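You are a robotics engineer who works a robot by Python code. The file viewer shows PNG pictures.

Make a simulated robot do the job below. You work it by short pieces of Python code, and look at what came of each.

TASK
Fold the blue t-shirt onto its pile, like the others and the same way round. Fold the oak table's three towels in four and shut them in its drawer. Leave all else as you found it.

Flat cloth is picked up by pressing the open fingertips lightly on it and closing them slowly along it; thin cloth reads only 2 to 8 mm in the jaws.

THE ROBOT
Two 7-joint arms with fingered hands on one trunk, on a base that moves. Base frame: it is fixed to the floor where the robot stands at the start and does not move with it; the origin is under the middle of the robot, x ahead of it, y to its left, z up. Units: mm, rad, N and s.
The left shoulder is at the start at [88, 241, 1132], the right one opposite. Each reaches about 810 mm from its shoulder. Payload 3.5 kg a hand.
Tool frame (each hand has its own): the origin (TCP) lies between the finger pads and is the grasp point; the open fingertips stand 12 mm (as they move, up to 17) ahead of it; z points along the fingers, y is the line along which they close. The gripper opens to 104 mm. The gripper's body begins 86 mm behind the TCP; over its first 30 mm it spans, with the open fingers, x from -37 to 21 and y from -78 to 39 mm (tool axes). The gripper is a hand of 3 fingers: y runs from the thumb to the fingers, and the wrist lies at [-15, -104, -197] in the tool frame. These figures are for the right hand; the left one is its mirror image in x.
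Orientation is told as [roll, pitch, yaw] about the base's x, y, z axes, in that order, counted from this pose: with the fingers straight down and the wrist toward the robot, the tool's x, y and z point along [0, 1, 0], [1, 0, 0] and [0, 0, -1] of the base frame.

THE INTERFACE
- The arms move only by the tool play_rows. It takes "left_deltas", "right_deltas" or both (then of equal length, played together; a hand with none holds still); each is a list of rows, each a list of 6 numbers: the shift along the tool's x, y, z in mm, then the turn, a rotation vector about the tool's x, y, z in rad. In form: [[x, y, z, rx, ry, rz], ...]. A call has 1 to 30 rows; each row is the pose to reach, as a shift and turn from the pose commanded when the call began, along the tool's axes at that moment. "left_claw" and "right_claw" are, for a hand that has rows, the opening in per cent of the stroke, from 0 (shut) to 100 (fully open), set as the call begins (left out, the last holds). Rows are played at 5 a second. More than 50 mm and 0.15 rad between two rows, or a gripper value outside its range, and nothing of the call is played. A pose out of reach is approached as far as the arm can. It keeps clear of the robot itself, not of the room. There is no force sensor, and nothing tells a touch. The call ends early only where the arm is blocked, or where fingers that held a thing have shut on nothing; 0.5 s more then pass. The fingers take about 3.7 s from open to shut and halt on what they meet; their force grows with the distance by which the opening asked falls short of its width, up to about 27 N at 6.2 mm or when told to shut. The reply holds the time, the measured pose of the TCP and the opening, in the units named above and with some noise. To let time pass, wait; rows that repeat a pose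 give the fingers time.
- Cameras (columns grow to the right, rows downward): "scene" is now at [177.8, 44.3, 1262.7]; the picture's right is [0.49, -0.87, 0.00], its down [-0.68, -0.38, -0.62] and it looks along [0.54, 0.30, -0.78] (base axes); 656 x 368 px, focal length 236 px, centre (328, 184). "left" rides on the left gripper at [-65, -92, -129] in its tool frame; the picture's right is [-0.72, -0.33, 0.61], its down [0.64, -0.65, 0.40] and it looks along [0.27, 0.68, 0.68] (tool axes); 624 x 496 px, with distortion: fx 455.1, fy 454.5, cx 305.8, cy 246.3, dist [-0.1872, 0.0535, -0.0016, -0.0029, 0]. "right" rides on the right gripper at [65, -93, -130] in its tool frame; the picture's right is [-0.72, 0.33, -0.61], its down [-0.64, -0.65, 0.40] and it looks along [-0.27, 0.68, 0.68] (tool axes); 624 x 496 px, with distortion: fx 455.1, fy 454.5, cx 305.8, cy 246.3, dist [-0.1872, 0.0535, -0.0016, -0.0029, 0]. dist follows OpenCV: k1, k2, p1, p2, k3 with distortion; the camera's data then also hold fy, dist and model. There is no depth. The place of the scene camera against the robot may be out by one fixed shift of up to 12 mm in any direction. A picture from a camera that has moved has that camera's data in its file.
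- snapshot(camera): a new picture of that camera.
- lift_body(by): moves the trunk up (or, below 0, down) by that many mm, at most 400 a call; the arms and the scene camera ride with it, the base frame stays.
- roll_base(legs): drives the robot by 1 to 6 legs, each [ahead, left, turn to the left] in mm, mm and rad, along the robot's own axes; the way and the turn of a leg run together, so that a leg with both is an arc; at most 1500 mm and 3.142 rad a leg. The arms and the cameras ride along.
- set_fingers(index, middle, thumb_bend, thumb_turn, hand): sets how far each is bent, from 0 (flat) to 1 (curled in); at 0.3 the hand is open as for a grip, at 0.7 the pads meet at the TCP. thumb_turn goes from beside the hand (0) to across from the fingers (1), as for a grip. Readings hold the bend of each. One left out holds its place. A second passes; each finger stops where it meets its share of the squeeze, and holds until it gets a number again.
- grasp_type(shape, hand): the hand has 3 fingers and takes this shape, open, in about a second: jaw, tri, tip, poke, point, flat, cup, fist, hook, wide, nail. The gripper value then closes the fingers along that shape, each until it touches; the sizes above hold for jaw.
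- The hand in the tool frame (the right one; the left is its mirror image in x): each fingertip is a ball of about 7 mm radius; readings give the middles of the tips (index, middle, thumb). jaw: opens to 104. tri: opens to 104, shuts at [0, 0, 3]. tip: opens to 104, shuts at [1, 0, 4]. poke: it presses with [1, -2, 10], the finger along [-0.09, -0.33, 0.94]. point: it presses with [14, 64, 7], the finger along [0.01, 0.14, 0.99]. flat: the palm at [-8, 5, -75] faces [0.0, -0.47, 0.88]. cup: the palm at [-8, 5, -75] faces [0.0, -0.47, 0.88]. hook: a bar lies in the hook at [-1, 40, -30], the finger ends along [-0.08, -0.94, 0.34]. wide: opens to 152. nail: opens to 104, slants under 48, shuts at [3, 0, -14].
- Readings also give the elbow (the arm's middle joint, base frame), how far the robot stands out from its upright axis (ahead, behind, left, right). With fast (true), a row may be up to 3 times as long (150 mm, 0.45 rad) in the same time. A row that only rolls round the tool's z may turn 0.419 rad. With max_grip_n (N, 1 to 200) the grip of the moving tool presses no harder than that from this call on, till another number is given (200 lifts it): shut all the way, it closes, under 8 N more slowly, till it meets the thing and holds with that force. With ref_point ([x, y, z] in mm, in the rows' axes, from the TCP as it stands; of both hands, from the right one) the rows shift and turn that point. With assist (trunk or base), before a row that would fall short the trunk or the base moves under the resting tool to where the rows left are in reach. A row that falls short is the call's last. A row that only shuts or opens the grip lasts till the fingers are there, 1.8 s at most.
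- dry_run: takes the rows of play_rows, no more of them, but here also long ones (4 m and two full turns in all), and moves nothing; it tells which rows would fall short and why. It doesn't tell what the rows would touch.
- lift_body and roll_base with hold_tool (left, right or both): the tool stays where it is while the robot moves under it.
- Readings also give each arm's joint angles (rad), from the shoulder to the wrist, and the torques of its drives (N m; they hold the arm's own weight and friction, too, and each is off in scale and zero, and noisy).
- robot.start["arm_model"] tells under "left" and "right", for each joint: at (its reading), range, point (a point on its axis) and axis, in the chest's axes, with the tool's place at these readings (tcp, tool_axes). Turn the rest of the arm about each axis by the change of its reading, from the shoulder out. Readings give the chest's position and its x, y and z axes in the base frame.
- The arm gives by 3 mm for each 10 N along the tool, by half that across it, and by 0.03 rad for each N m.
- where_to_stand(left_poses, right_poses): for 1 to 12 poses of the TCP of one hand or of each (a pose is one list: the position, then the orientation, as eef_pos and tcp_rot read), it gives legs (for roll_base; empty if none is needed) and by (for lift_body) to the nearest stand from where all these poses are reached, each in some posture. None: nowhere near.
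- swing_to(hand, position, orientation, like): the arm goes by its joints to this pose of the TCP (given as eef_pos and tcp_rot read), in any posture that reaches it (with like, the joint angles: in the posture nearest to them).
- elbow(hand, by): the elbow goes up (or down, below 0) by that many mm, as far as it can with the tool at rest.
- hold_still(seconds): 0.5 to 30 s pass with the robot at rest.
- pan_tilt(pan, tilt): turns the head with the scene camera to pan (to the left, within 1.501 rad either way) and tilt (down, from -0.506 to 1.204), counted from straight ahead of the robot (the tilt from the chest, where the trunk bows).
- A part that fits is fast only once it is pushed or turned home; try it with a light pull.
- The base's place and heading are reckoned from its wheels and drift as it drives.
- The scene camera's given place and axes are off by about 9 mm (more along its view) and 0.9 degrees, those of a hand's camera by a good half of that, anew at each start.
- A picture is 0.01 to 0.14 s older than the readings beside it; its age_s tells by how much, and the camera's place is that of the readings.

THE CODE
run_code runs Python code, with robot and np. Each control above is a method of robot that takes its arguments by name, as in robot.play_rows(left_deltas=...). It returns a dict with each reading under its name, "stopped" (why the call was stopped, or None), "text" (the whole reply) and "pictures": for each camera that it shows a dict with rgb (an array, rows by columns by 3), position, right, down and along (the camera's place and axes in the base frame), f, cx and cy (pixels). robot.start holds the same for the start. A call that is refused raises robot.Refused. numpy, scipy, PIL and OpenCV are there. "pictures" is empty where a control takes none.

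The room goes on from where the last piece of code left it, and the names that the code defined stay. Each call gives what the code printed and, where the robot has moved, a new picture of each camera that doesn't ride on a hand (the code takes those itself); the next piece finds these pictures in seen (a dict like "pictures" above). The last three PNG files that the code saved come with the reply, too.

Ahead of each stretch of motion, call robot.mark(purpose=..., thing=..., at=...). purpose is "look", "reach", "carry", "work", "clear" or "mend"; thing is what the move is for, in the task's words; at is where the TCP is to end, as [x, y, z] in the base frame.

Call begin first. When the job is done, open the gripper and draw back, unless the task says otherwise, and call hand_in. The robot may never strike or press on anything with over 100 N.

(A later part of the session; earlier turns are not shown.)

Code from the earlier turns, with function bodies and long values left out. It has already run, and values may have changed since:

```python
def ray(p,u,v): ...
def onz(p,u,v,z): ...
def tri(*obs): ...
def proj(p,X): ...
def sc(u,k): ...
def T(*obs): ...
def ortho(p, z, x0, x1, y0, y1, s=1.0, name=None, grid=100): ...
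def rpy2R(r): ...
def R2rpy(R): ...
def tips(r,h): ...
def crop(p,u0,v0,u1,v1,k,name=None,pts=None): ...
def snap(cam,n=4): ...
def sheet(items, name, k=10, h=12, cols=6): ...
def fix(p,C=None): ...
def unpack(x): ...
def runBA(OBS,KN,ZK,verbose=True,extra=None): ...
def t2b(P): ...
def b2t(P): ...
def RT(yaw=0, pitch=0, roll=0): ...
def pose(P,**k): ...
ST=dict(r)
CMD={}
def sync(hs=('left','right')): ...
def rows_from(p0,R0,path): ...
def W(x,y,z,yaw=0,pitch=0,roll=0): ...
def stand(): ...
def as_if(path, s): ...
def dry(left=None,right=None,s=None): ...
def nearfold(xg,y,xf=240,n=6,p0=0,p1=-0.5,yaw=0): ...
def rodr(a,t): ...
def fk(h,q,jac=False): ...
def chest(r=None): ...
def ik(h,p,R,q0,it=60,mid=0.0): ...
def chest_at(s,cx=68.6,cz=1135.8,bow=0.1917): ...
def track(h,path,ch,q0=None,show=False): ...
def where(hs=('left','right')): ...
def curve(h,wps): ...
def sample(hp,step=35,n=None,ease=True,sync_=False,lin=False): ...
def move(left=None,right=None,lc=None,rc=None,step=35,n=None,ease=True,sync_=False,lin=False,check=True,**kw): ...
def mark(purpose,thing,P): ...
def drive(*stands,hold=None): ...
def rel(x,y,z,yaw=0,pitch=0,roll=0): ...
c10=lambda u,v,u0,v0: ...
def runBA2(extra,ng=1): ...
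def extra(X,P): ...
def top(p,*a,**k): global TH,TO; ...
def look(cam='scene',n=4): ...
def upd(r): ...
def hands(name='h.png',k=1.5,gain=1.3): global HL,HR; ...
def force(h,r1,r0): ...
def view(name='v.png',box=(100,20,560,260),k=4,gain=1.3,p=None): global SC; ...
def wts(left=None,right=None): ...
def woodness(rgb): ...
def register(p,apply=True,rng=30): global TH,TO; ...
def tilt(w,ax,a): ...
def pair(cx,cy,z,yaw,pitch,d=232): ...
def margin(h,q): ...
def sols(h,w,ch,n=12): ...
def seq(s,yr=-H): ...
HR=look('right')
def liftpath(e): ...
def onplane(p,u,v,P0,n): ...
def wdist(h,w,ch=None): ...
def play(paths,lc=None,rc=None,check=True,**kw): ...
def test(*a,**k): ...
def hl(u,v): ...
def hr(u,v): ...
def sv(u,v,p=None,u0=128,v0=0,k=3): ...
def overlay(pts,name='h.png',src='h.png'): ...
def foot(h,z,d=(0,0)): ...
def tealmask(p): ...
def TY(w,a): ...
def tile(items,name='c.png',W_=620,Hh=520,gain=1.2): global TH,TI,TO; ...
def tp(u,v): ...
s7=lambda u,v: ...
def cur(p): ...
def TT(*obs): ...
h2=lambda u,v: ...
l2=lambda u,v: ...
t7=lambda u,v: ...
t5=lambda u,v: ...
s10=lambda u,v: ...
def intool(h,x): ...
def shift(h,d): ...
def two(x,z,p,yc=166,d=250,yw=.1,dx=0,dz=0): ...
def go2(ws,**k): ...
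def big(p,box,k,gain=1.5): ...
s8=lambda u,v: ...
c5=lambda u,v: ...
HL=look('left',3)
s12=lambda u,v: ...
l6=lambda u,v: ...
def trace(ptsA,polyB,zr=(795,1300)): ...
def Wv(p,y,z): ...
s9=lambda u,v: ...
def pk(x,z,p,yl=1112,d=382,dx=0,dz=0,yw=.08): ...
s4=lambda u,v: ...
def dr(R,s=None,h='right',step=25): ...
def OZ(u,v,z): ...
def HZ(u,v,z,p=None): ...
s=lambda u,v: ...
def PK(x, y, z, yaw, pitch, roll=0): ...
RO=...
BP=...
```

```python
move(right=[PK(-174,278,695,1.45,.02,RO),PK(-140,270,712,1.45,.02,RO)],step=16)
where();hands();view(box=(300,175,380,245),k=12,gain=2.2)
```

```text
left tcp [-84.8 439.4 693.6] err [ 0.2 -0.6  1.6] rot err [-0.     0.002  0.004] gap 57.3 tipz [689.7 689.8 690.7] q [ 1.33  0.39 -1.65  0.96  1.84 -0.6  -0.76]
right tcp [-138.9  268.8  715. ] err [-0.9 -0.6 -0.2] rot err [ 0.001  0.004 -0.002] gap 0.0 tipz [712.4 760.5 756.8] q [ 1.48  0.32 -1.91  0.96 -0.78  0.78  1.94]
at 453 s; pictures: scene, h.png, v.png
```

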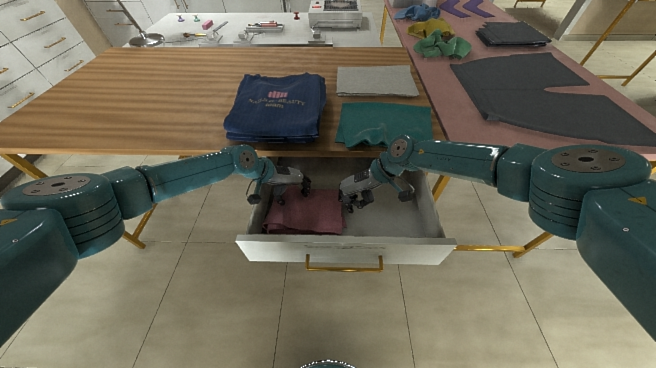

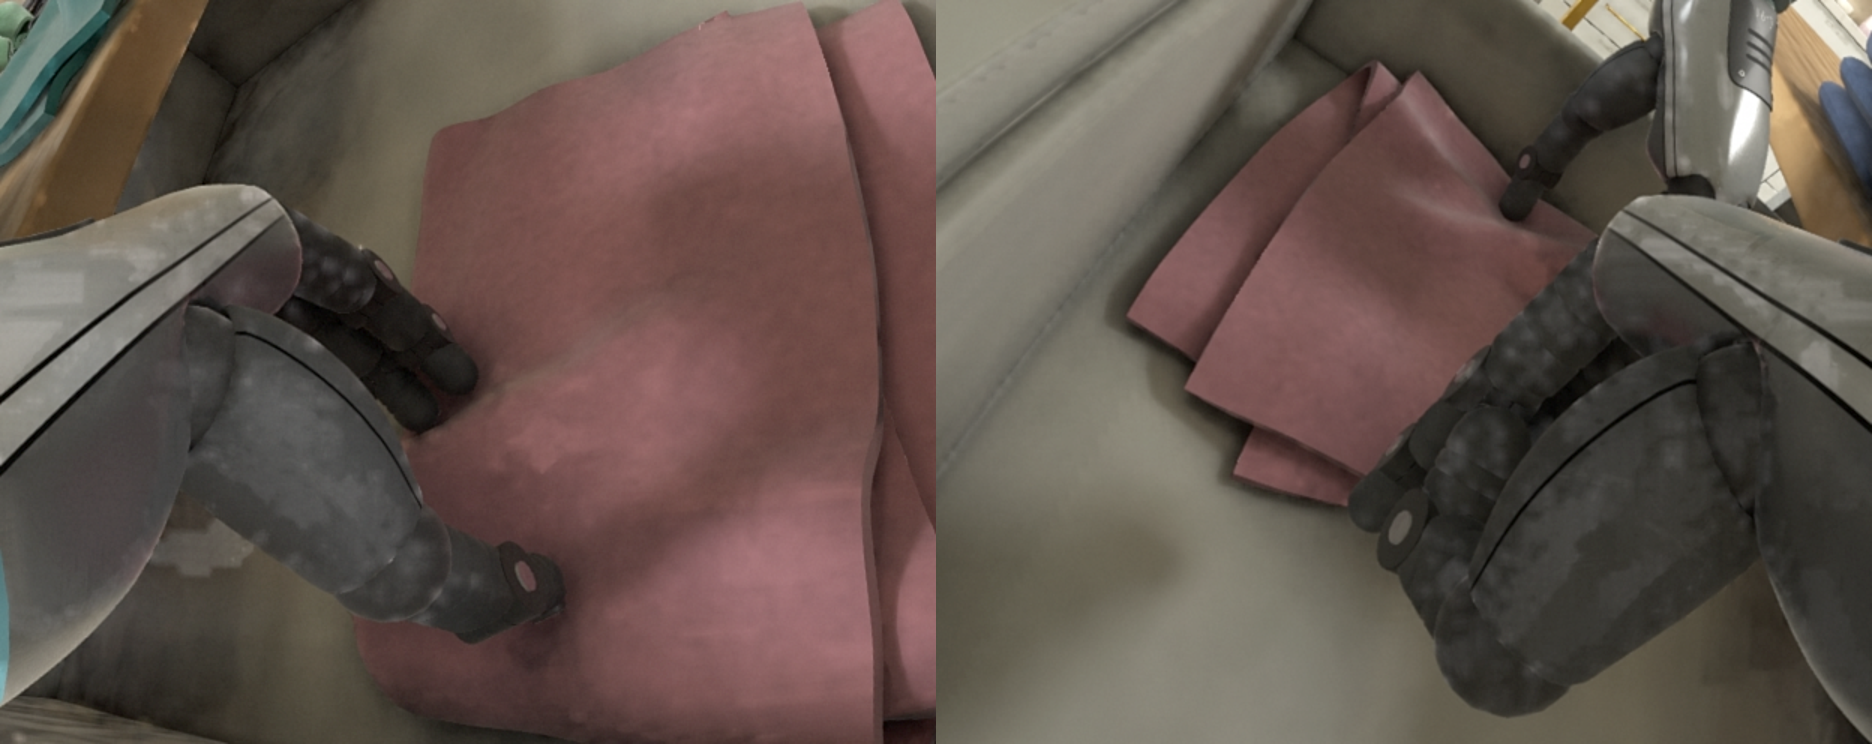

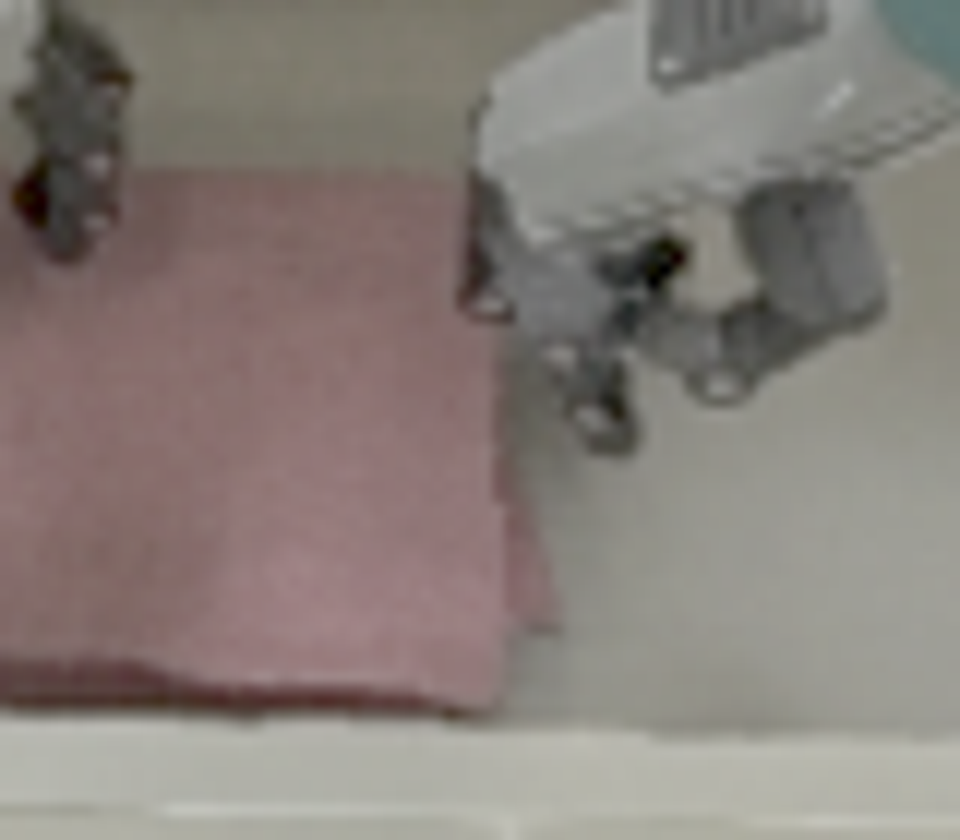

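```python
print('C',TT(hl(727,11),hr(1233,473)))
print('D',TT(hl(803,3),hr(1185,387)))
print('B',HZ(1127,316,673))
```

```text
C (array([-168.1,  281.4,  673. ]), [1.6, 1.6])
D (array([-192. ,  297.8,  675.1]), [2.0, 2.0])
B [-215.  311.  673.]
at 453 s; pictures: none, as the robot has not moved
```

```python
S1=(-437,205,0)
print([ (k,ST[k]) for k in ST if 'stands' in k or 'ahead' in k or 'out' in k])
print(dry([W(55,176,816,-1.73,.01)],[W(185,155,816,1.41,.01)],s=S1)[:120])
print(dry([W(-185,105,800,-1.57,.3)],[W(-50,105,800,1.57,-.3)],s=S1)[:120])
print(dry([W(-185,265,700,-1.57,.15)],[W(-50,265,700,1.57,-.15)],s=S1)[:120])
mark('clear','pink towel',[-195,370,890])
move(left=[W(-88,440,745,-1.08,0),W(-135,415,835,-1.35,0),W(-195,372,890,-1.65,0)],right=[W(-125,245,800,1.43,.0,.06),W(-85,195,890,1.41,0)],step=32)
upd(robot.grasp_type(shape='jaw',hand='right'))
where();view(box=(230,90,470,270),k=6);hands()
```

```text
[('stands out', [660.0, 240.0, 400.0, 380.0]), ("left joints allow a turn about the tool's z of", [0.349, 0.0]), ("right joints allow a turn about the tool's z of", [0.524, -0.349])]
every row is in reach
left fingertips at the last pose, as now bent (base frame): [[361.0, 203.0, 812.0], [377.0, 207.0,
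left hand would fall short: row 1 (row 1: the arm would meet the robot's body; short by 12.0 mm and 0.017 rad; the last 
every row is in reach
left fingertips at the last pose, as now bent (base frame): [[111.0, 214.0, 701.0], [127.0, 220.0,
left tcp [-194.8  372.   889.4] err [ 0.2  0.  -0.6] rot err [-0.002  0.003 -0.004] gap 77.2 tipz [885.1 884.8 887.3] q [ 1.69  0.54 -1.62  1.6   1.93 -0.97 -0.75]
right tcp [-85.6 195.2 889.5] err [-0.6  0.2 -0.5] rot err [0.002 0.    0.002] gap 93.6 tipz [885.9 885.2 887.5] q [ 1.86  0.55 -1.92  1.18 -0.81  0.92  2.09]
at 458 s; pictures: scene, v.png, h.png
```

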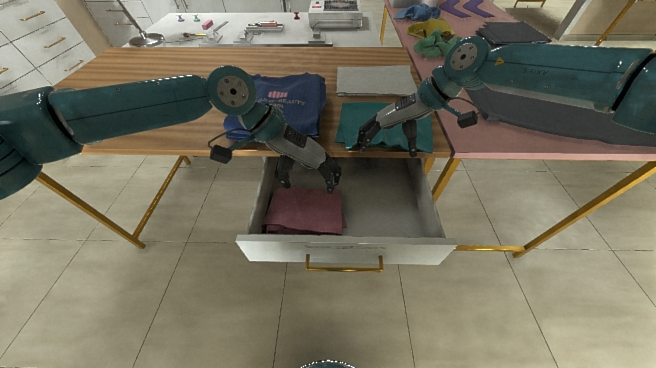

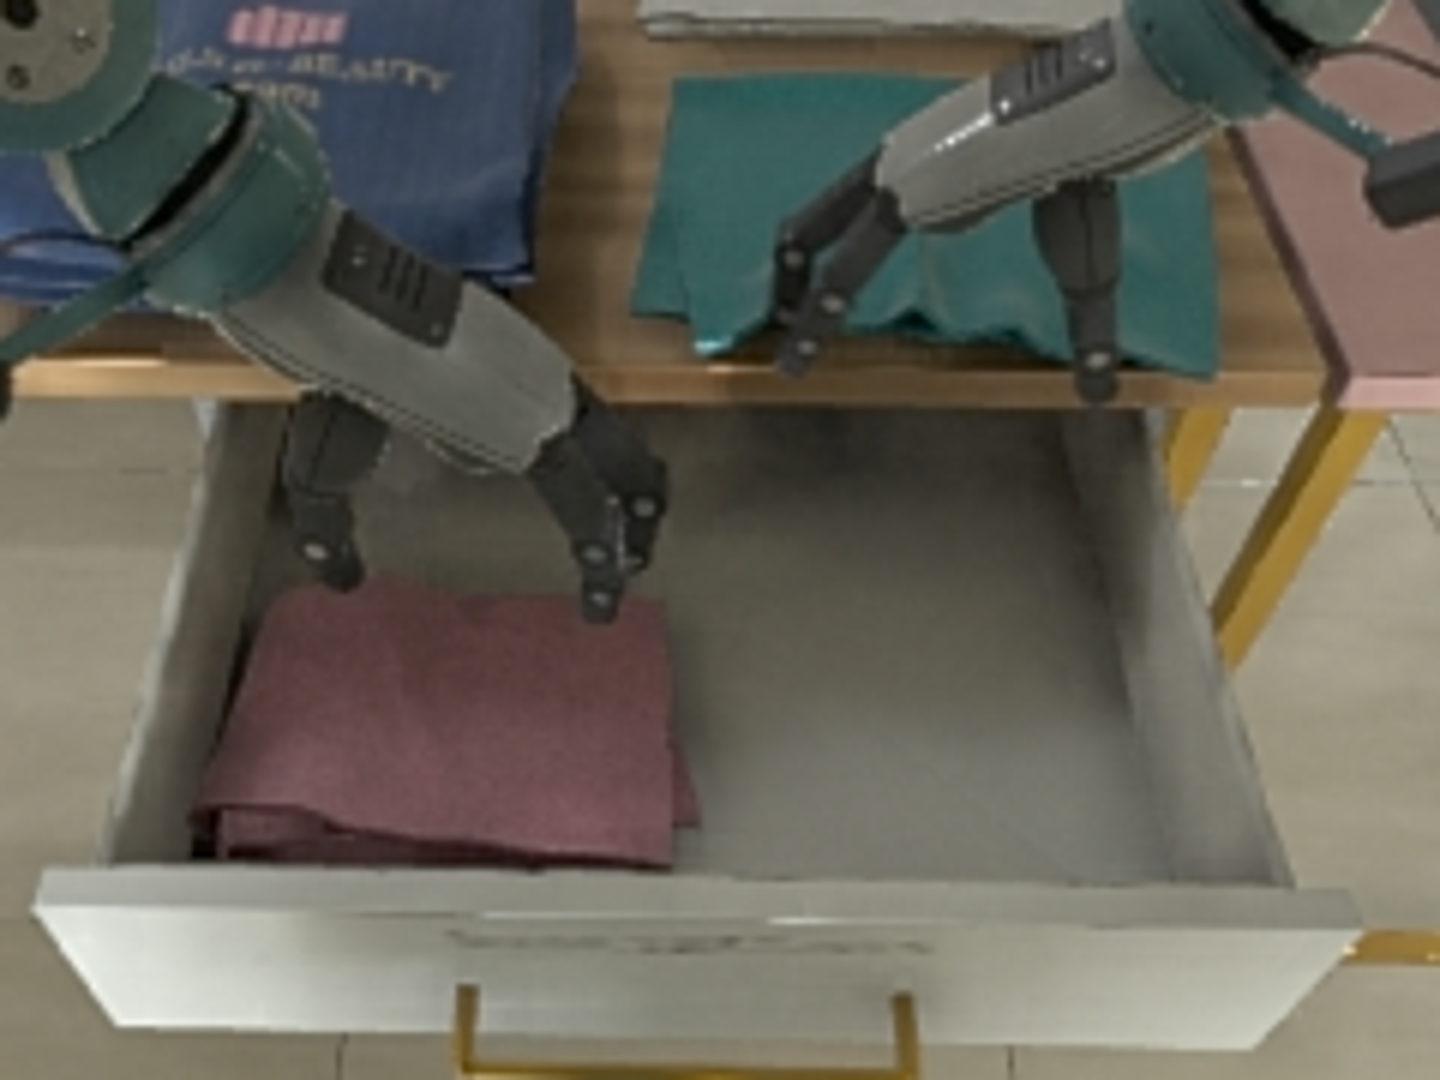

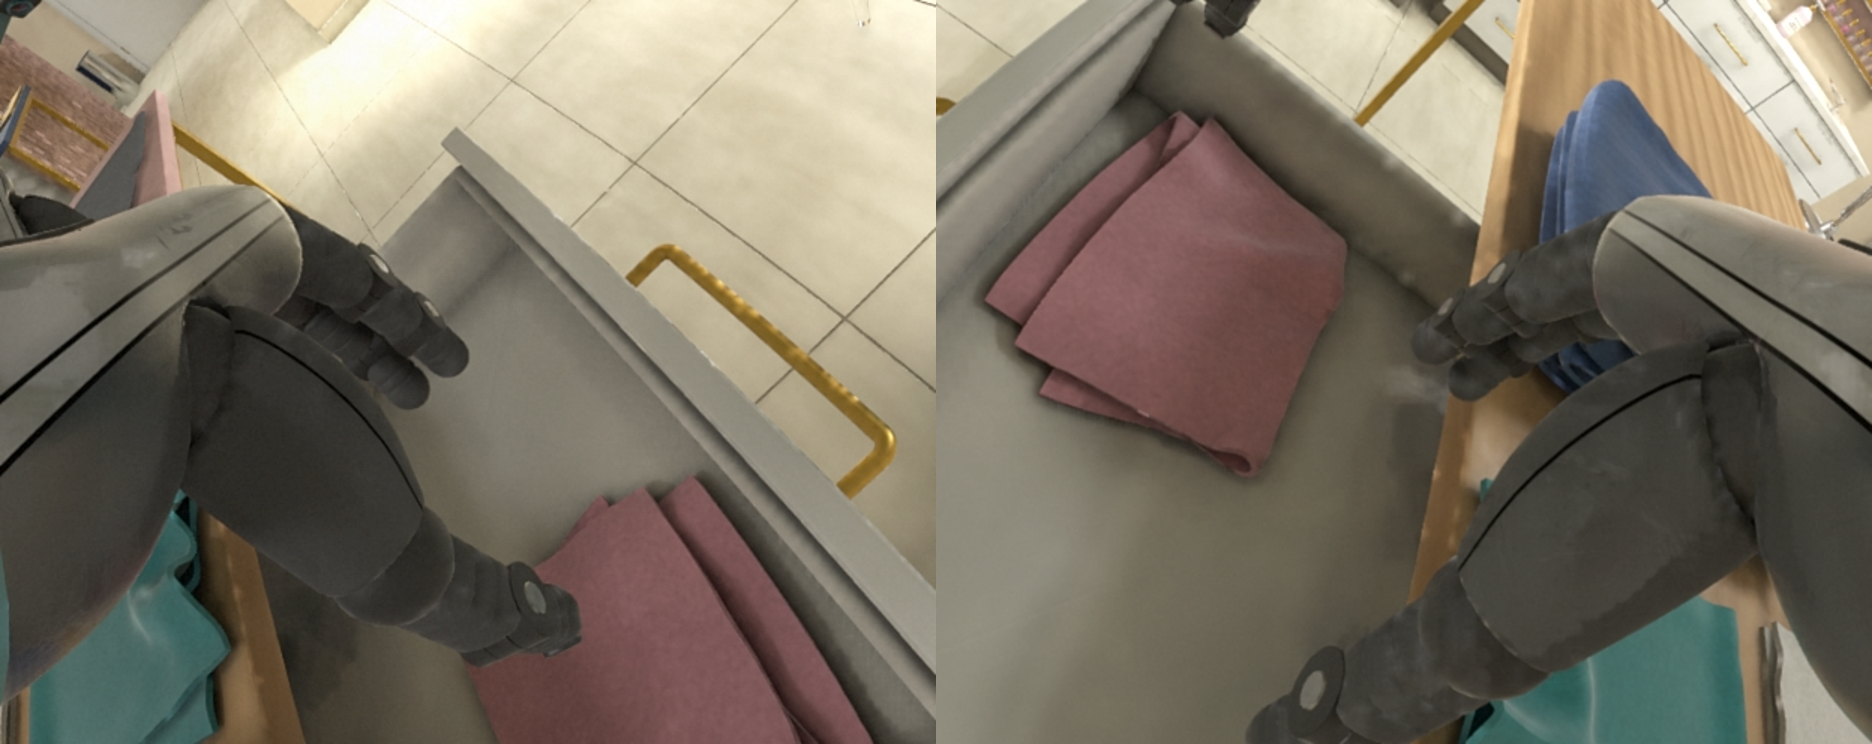

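```python
def ok(l,r,s):
    t=dry([l] if l else None,[r] if r else None,s=s);return 'ok' if 'every row' in t else t.split('\n')[0][:110]
for S in ((-440,165,0),(-440,130,0),(-455,150,0),(-440,100,0)):
    print(S,ok(W(55,176,816,-1.73,.01),W(185,155,816,1.41,.01),S),'|',ok(W(55,176,940,-1.73,.01),W(185,155,940,1.41,.01),S),'|',ok(W(-185,105,900,-1.57,.1),W(-50,105,900,1.57,-.1),S),'|',ok(W(-185,105,800,-1.57,.3),W(-50,105,800,1.57,-.3),S),'|',ok(W(-185,265,700,-1.57,.15),W(-50,265,700,1.57,-.15),S),'|',ok(W(-185,400,830,-1.57,-.15),W(-50,400,830,1.57,.15),S),'|',ok(W(-185,185,715,-1.57,-.15),W(-50,185,715,1.57,.15),S))
```

```text
(-440, 165, 0) ok | ok | left hand would fall short: row 1 (row 1: the arm would meet the robot's body; short by 32.0 mm and 0.017 rad; | ok | ok | left hand would fall short: row 1 (row 1: joint 4 at its end (1 is at the shoulder); short by 42.0 mm and 0.01 | ok
(-440, 130, 0) ok | ok | left hand would fall short: row 1 (row 1: the arm would meet the robot's body; short by 18.0 mm and 0.017 rad; | ok | ok | left hand would fall short: row 1 (row 1: joint 4 at its end (1 is at the shoulder); short by 23.0 mm and 0.01 | ok
(-455, 150, 0) ok | ok | left hand would fall short: row 1 (row 1: the arm would meet the robot's body; short by 12.0 mm and 0.0 rad; t | ok | ok | left hand would fall short: row 1 (row 1: joint 4 at its end (1 is at the shoulder); short by 9.0 mm and 0.0 r | ok
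(-440, 100, 0) ok | ok | left hand would fall short: row 1 (row 1: joint 4 at its end (1 is at the shoulder); short by 19.0 mm and 0.01 | ok | ok | ok | ok
at 461 s; pictures: scene
```

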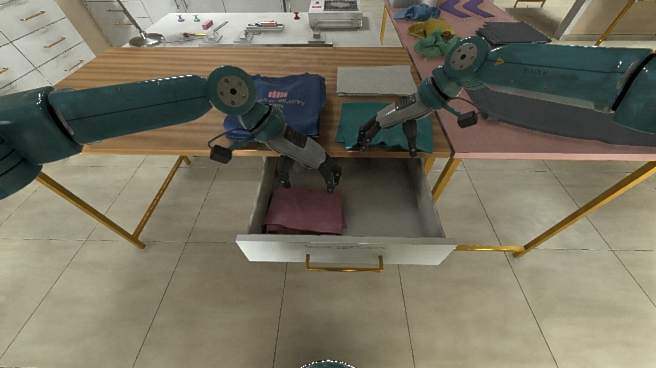

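```python
mark('reach','teal towel',[55,176,816])
r=drive((-442,172,0));print(r['stopped'])
view(box=(200,100,480,330),k=5);register(SC);sync();print(stand());where();hands()
top(SC,806,-60,560,-40,380,2.2,'c.png',gain=1.6)
```

```text
stand [-440.895  175.118    0.001]
None
reg [-0.909  -1.1616  0.0012] {'far': (55, -0.2), 'near': (38, 0.1), 'left': (5, -3.8), 'right': (20, -0.6)}
[-439.9739  177.1828    0.0001]
left tcp [ 58.  216.8 889.6] err [0. 0. 0.] rot err [0. 0. 0.] gap 77.2 tipz [885.3 885.  887.5] q [ 1.69  0.54 -1.62  1.6   1.93 -0.97 -0.75]
right tcp [164.5  38.5 889.1] err [0. 0. 0.] rot err [0. 0. 0.] gap 96.3 tipz [887.2 885.5 887.2] q [ 1.86  0.55 -1.92  1.18 -0.81  0.92  2.09]
at 465 s; pictures: scene, v.png, h.png, c.png
```

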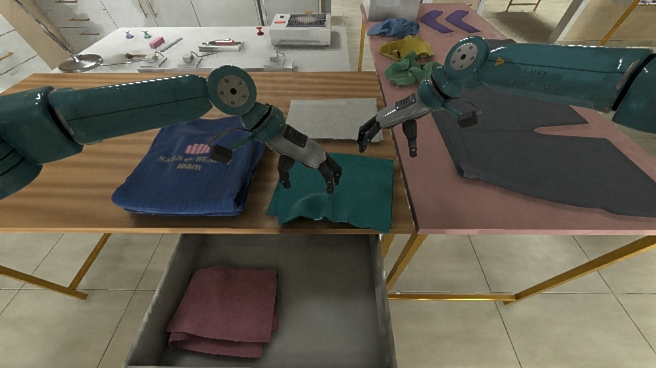

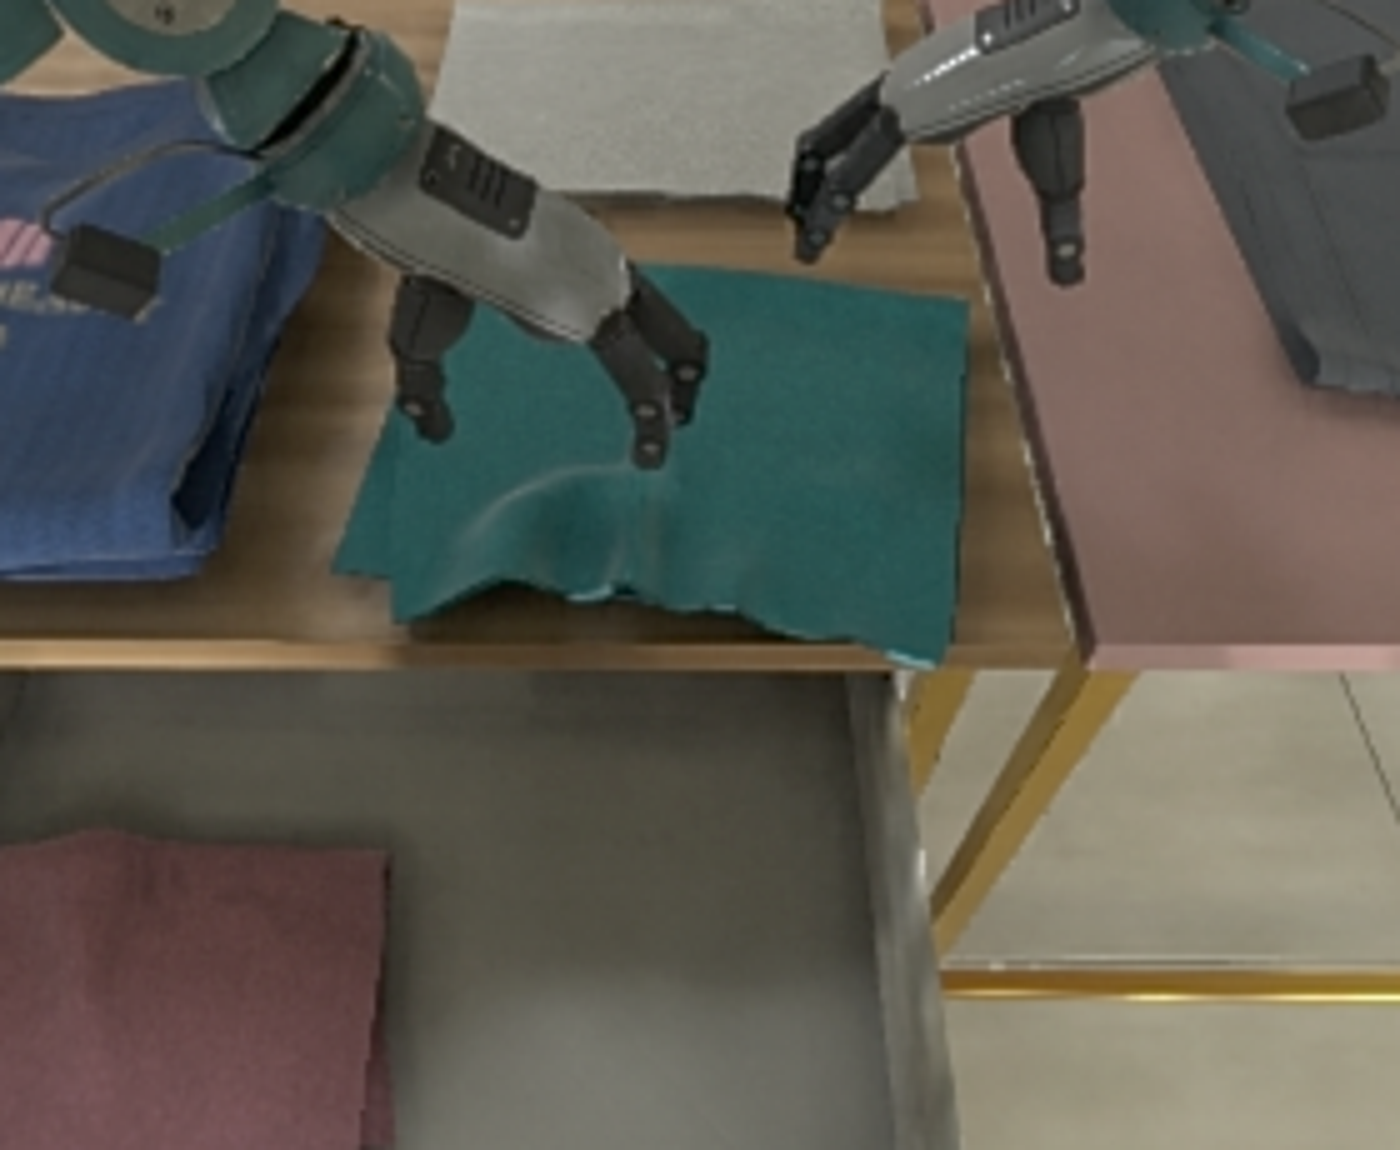

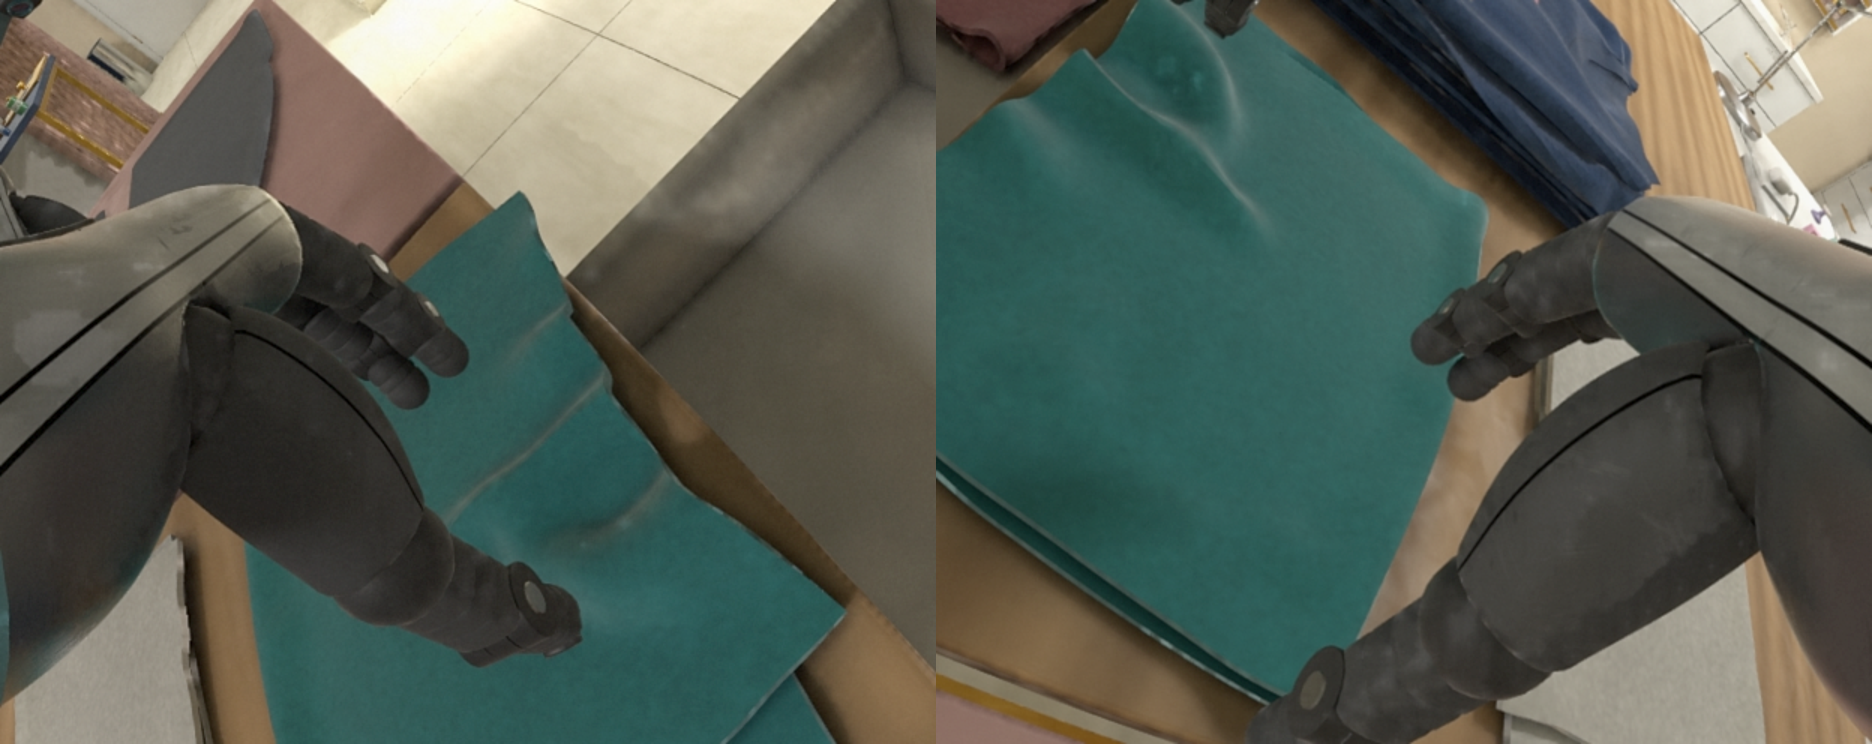

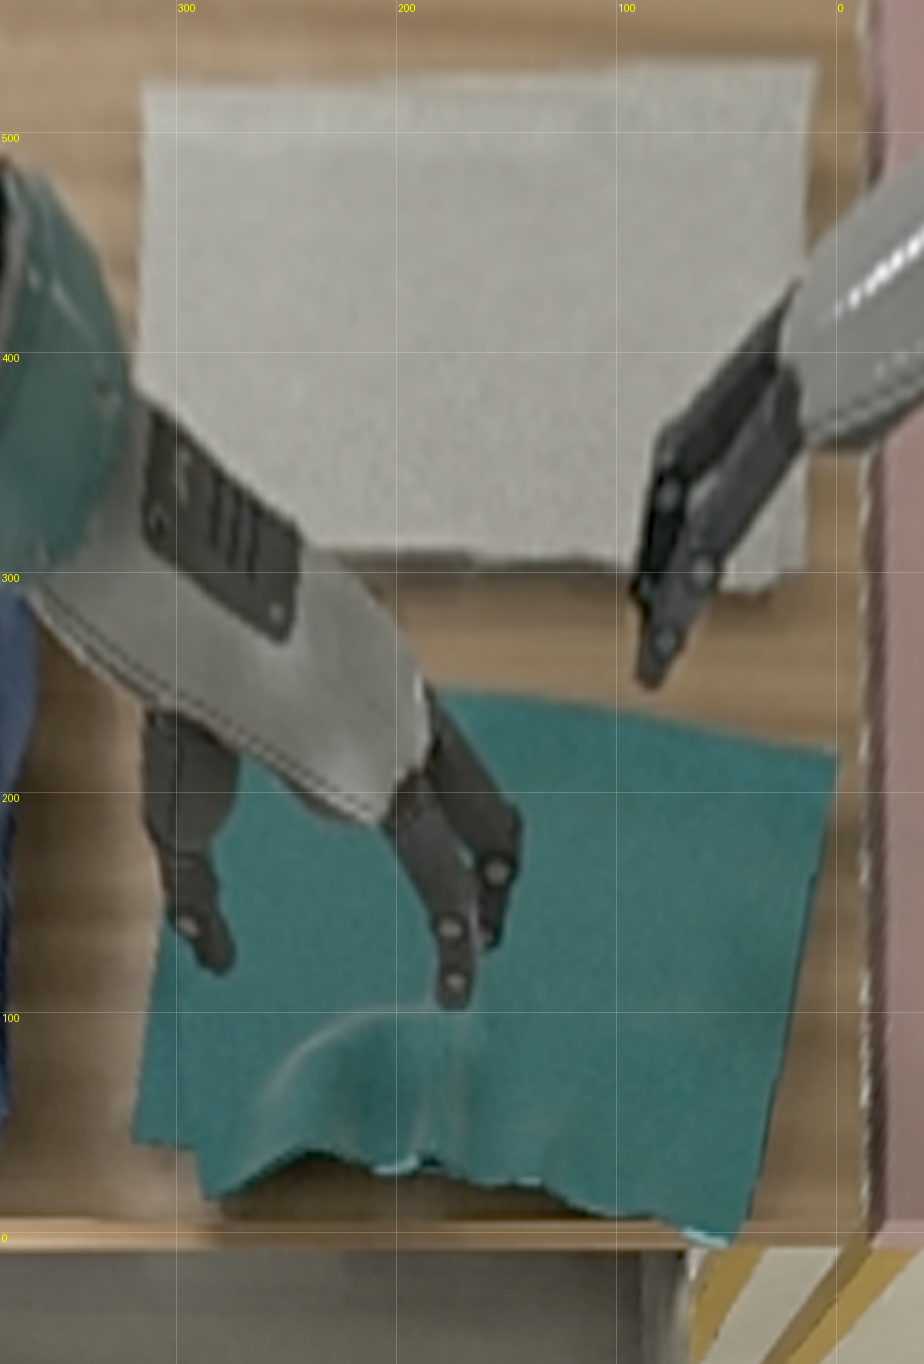

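```python
YL_,YR_=-1.76,1.38
La=[W(62,186,850,YL_,.01),W(62,180,828,YL_,.01)];Ra=[W(185,125,862,YR_,.01),W(191,155,828,YR_,.01)]
print(ok(W(62,180,816,YL_,.01),W(191,155,816,YR_,.01),None))
mark('reach','teal towel',[62,180,816])
move(left=La,right=Ra,lc=66,rc=66,step=22)
B0=dict(ST)
move(left=[W(62,180,816,YL_,.01)],right=[W(191,155,816,YR_,.01)],n=3)
where();print(force('left',ST,B0).round(1),force('right',ST,B0).round(1));hands();view(box=(240,120,420,255),k=8)
```

```text
ok
left tcp [ 62.8 179.6 817.9] err [ 0.8 -0.4  1.9] rot err [-0.002  0.005 -0.005] gap 49.9 tipz [813.9 814.7 815.5] q [ 1.54  0.38 -1.64  1.39  1.92 -0.93 -0.94]
right tcp [191.4 155.3 817.5] err [0.4 0.3 1.5] rot err [ 0.003 -0.002 -0.005] gap 69.0 tipz [814.  813.8 814.1] q [ 1.65  0.14 -1.89  0.74 -0.8   0.87  2.05]
[-0.7  0.6 -2.3] [-2.8 -1.5 -0.4]
at 470 s; pictures: scene, h.png, v.png
```

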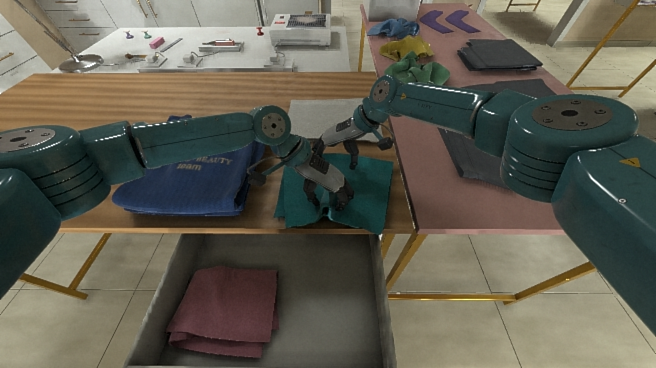

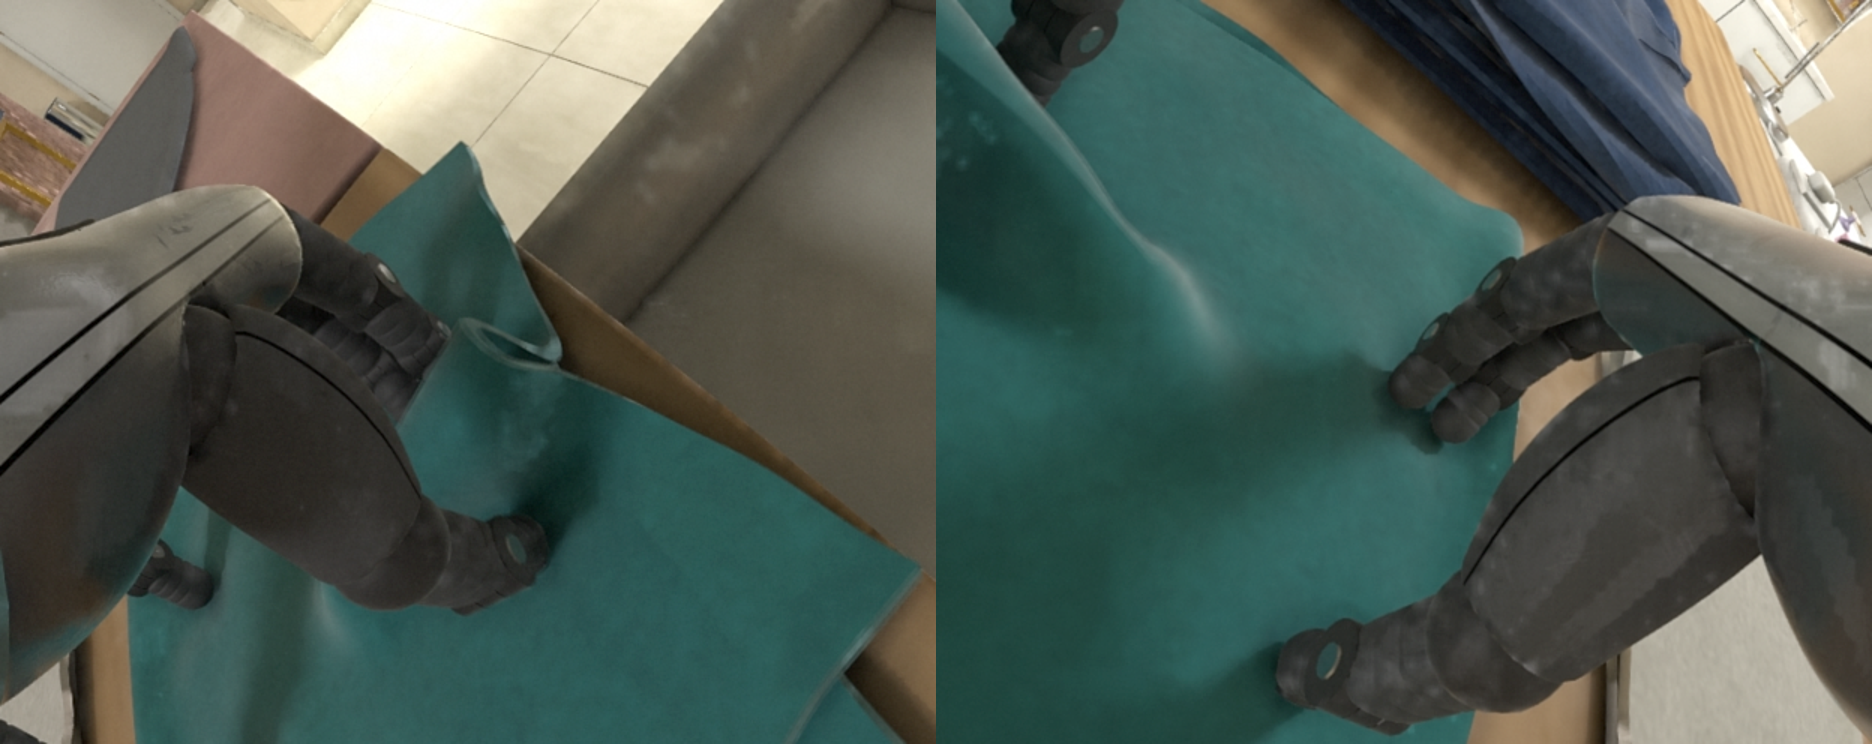

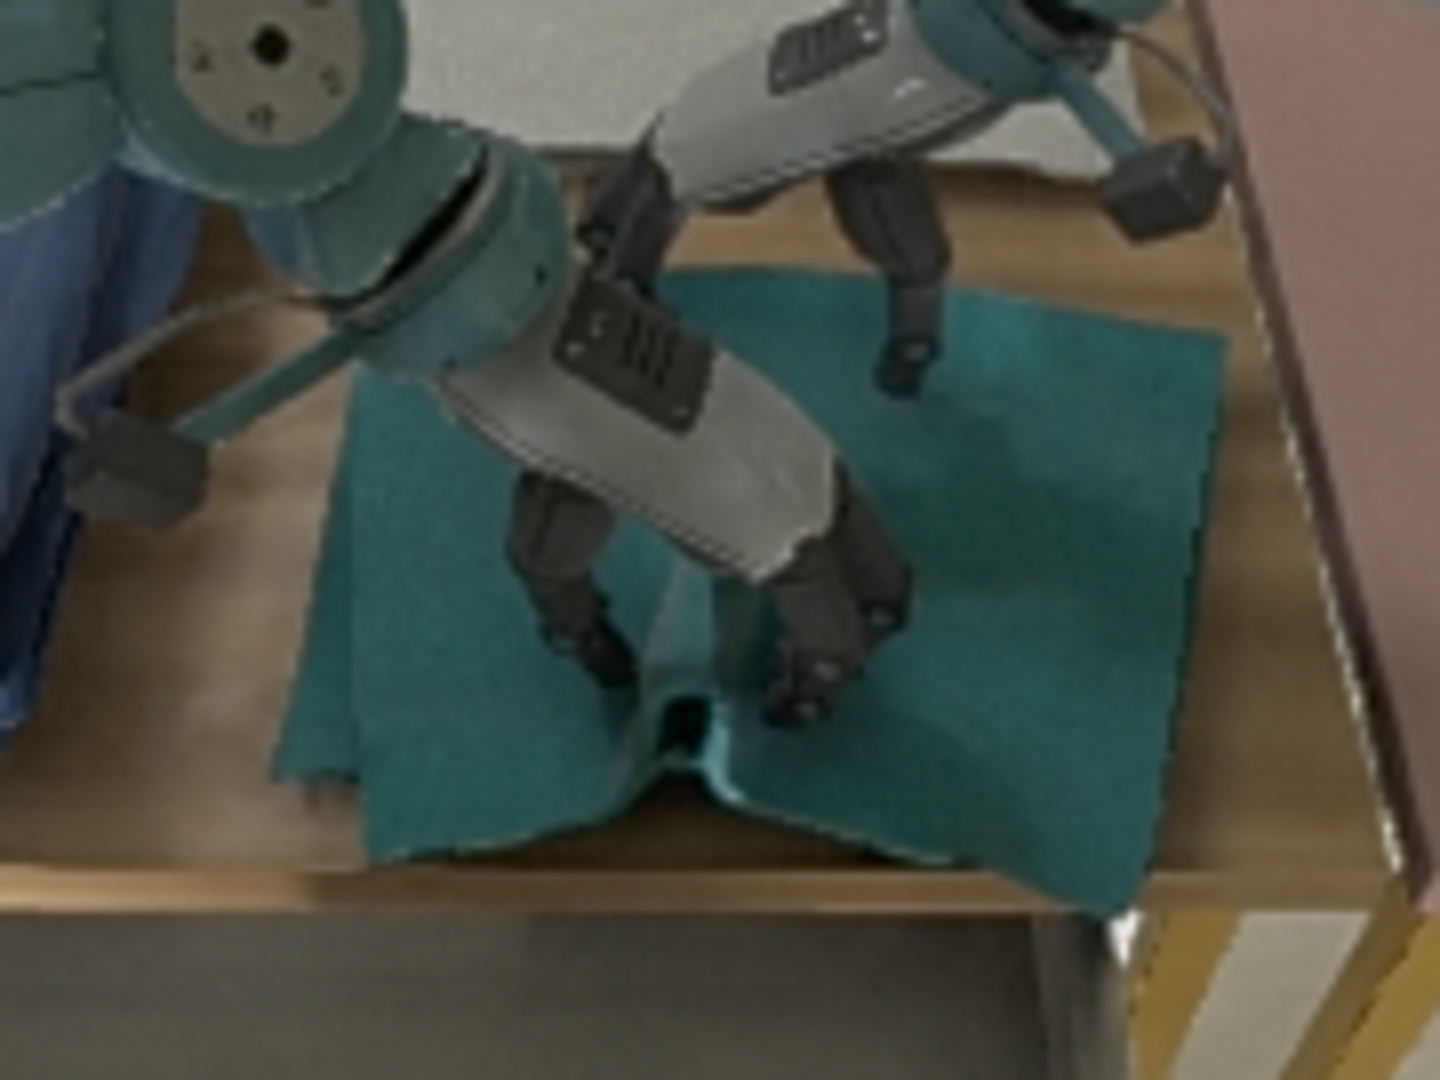

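```python
mark('work','teal towel',[62,180,816])
move(left=[W(62,180,816,YL_,.01)],right=[W(191,155,815.3,YR_,.01)],lc=0,rc=0,n=13)
where()
def TIPS(h): return [np.round(CMD[h][1].T@(np.array(t)-np.array(ST[h+'_eef_pos'])),1) for t in tips(ST,h)]
print(TIPS('left'),TIPS('right'));hands();view(box=(240,120,420,255),k=8)
```

```text
left tcp [ 63.  179.5 818.7] err [ 1.  -0.5  2.7] rot err [-0.002  0.005 -0.007] gap 9.4 tipz [814.4 813.7 817.2] q [ 1.55  0.38 -1.64  1.39  1.92 -0.93 -0.94]
right tcp [190.8 155.4 818.2] err [-0.2  0.4  2.9] rot err [-0.    -0.002 -0.   ] gap 0.0 tipz [814.3 813.8 814.1] q [ 1.66  0.15 -1.89  0.76 -0.8   0.86  2.06]
[array([-11. ,  12.2,   4.4]), array([10.3, 12.2,  5.1]), array([-3. , -8.7,  1.4])] [array([5.5, 3.8, 3.9]), array([-12. ,   4.2,   4.5]), array([  0.4, -17.1,   3.9])]
at 476 s; pictures: scene, h.png, v.png
```

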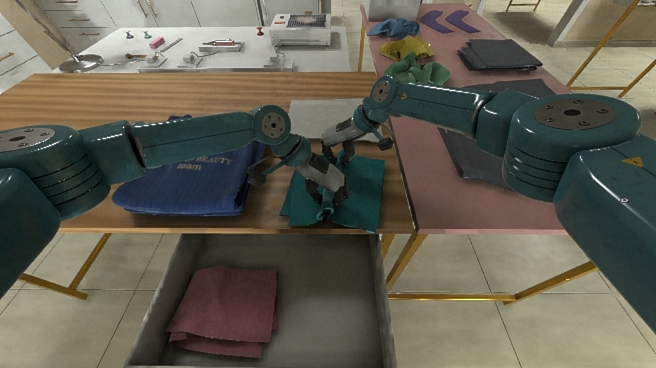

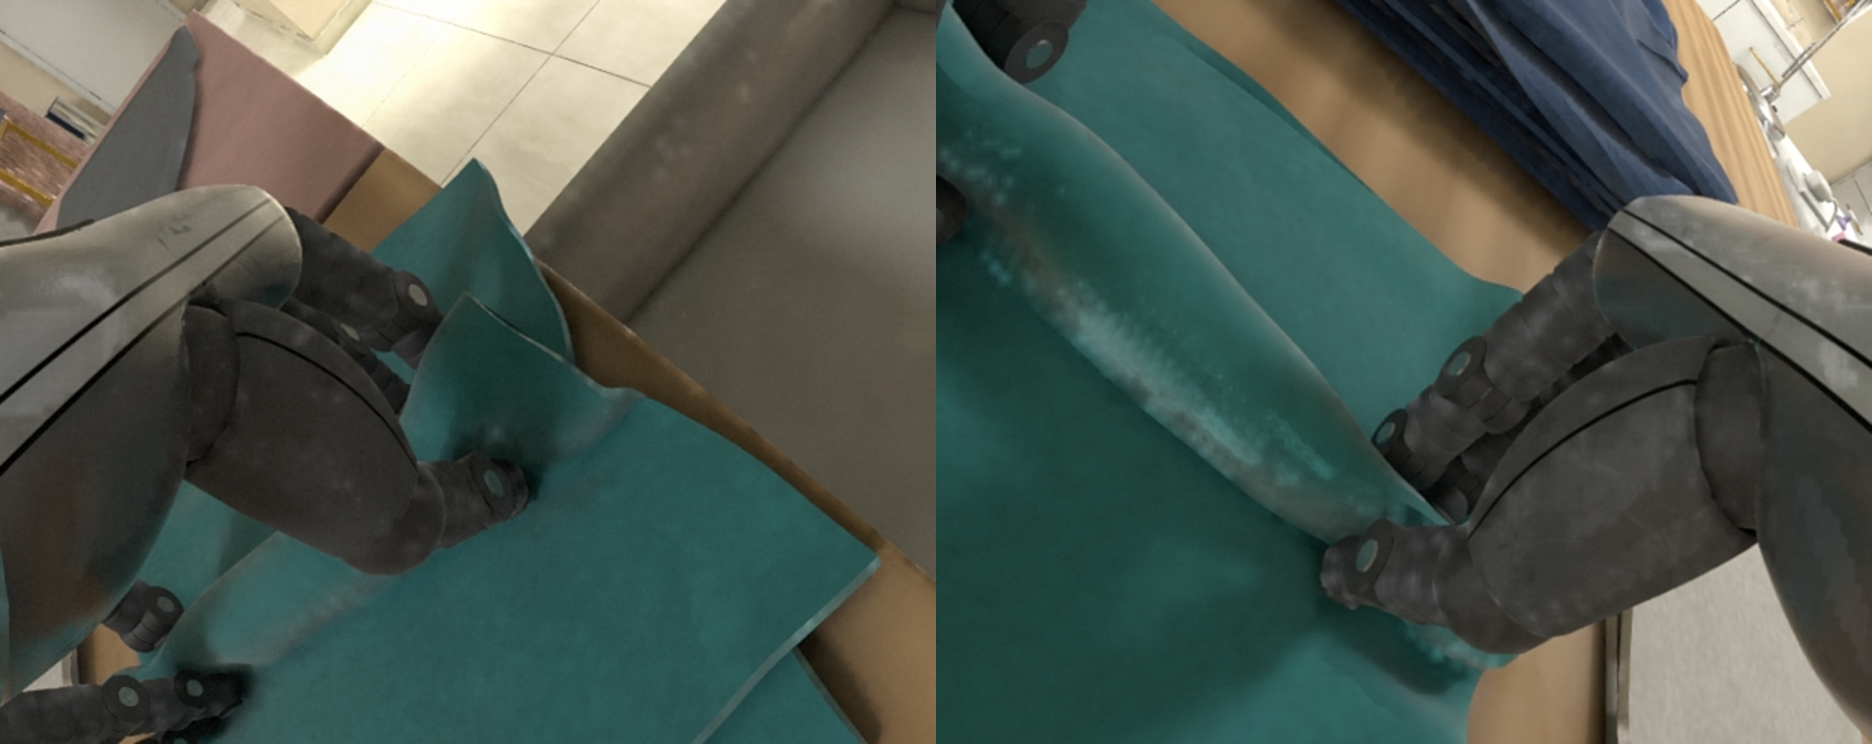

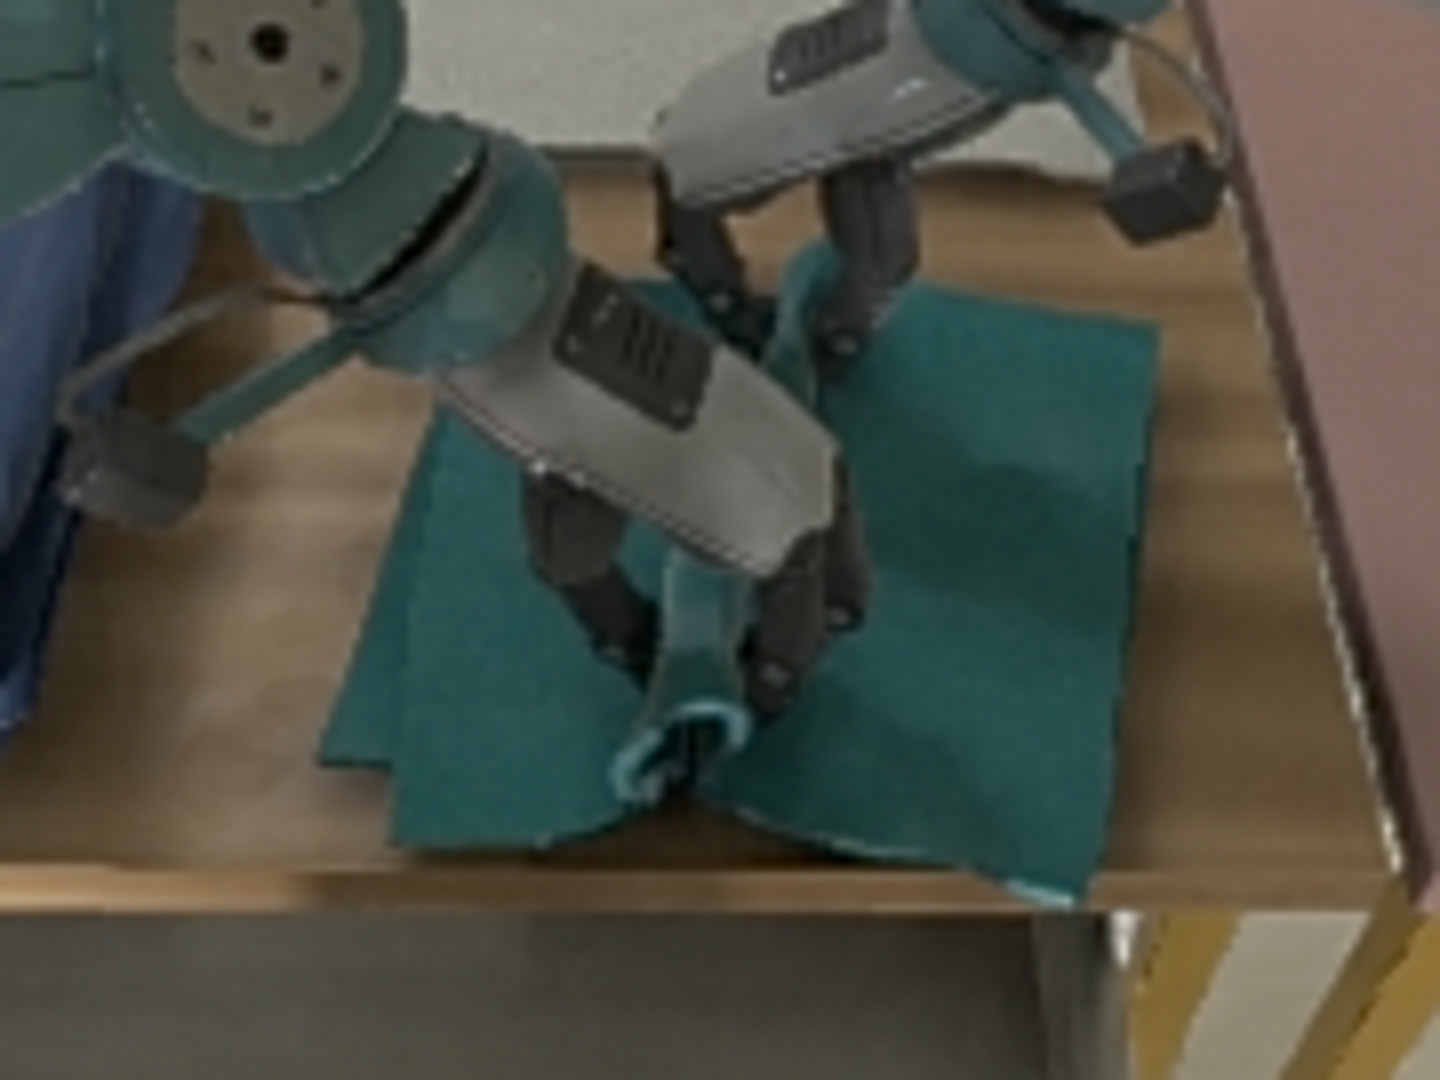

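```python
SP=131.4
def PAIR(x,y,z,a=0,lean=0,sp=None):
    sp=sp or SP;c,s_=np.cos(a),np.sin(a)
    return (W(x-c*sp/2,y-s_*sp/2,z,-np.pi/2+a,lean),W(x+c*sp/2,y+s_*sp/2,z,np.pi/2+a,-lean))
mark('work','teal towel',[35,150,950])
go2([PAIR(126,167,860,-.19),PAIR(120,163,915,-.14),PAIR(100,152,955,-.04)],step=18)
where();print(TIPS('left'),TIPS('right'));hands();view(box=(240,100,420,255),k=7)
```

```text
left tcp [ 34.8 154.8 955.6] err [0.5 0.2 0.6] rot err [-0.003 -0.     0.005] gap 6.2 tipz [951.3 950.8 953.9] q [ 1.84  0.41 -1.61  1.65  1.92 -0.96 -0.47]
right tcp [166.1 149.1 955. ] err [ 0.4 -0.3  0. ] rot err [ 0.004 -0.002 -0.002] gap 0.0 tipz [951.1 950.6 951.7] q [ 1.93  0.25 -1.85  0.98 -0.78  1.07  2.14]
[array([-4.9, 10.7,  4.3]), array([10. , 11.4,  4.8]), array([  2.4, -10.3,   1.7])] [array([5.5, 3.8, 3.9]), array([-12.3,   3. ,   4.4]), array([  0.6, -16.9,   3.3])]
at 480 s; pictures: scene, h.png, v.png
```

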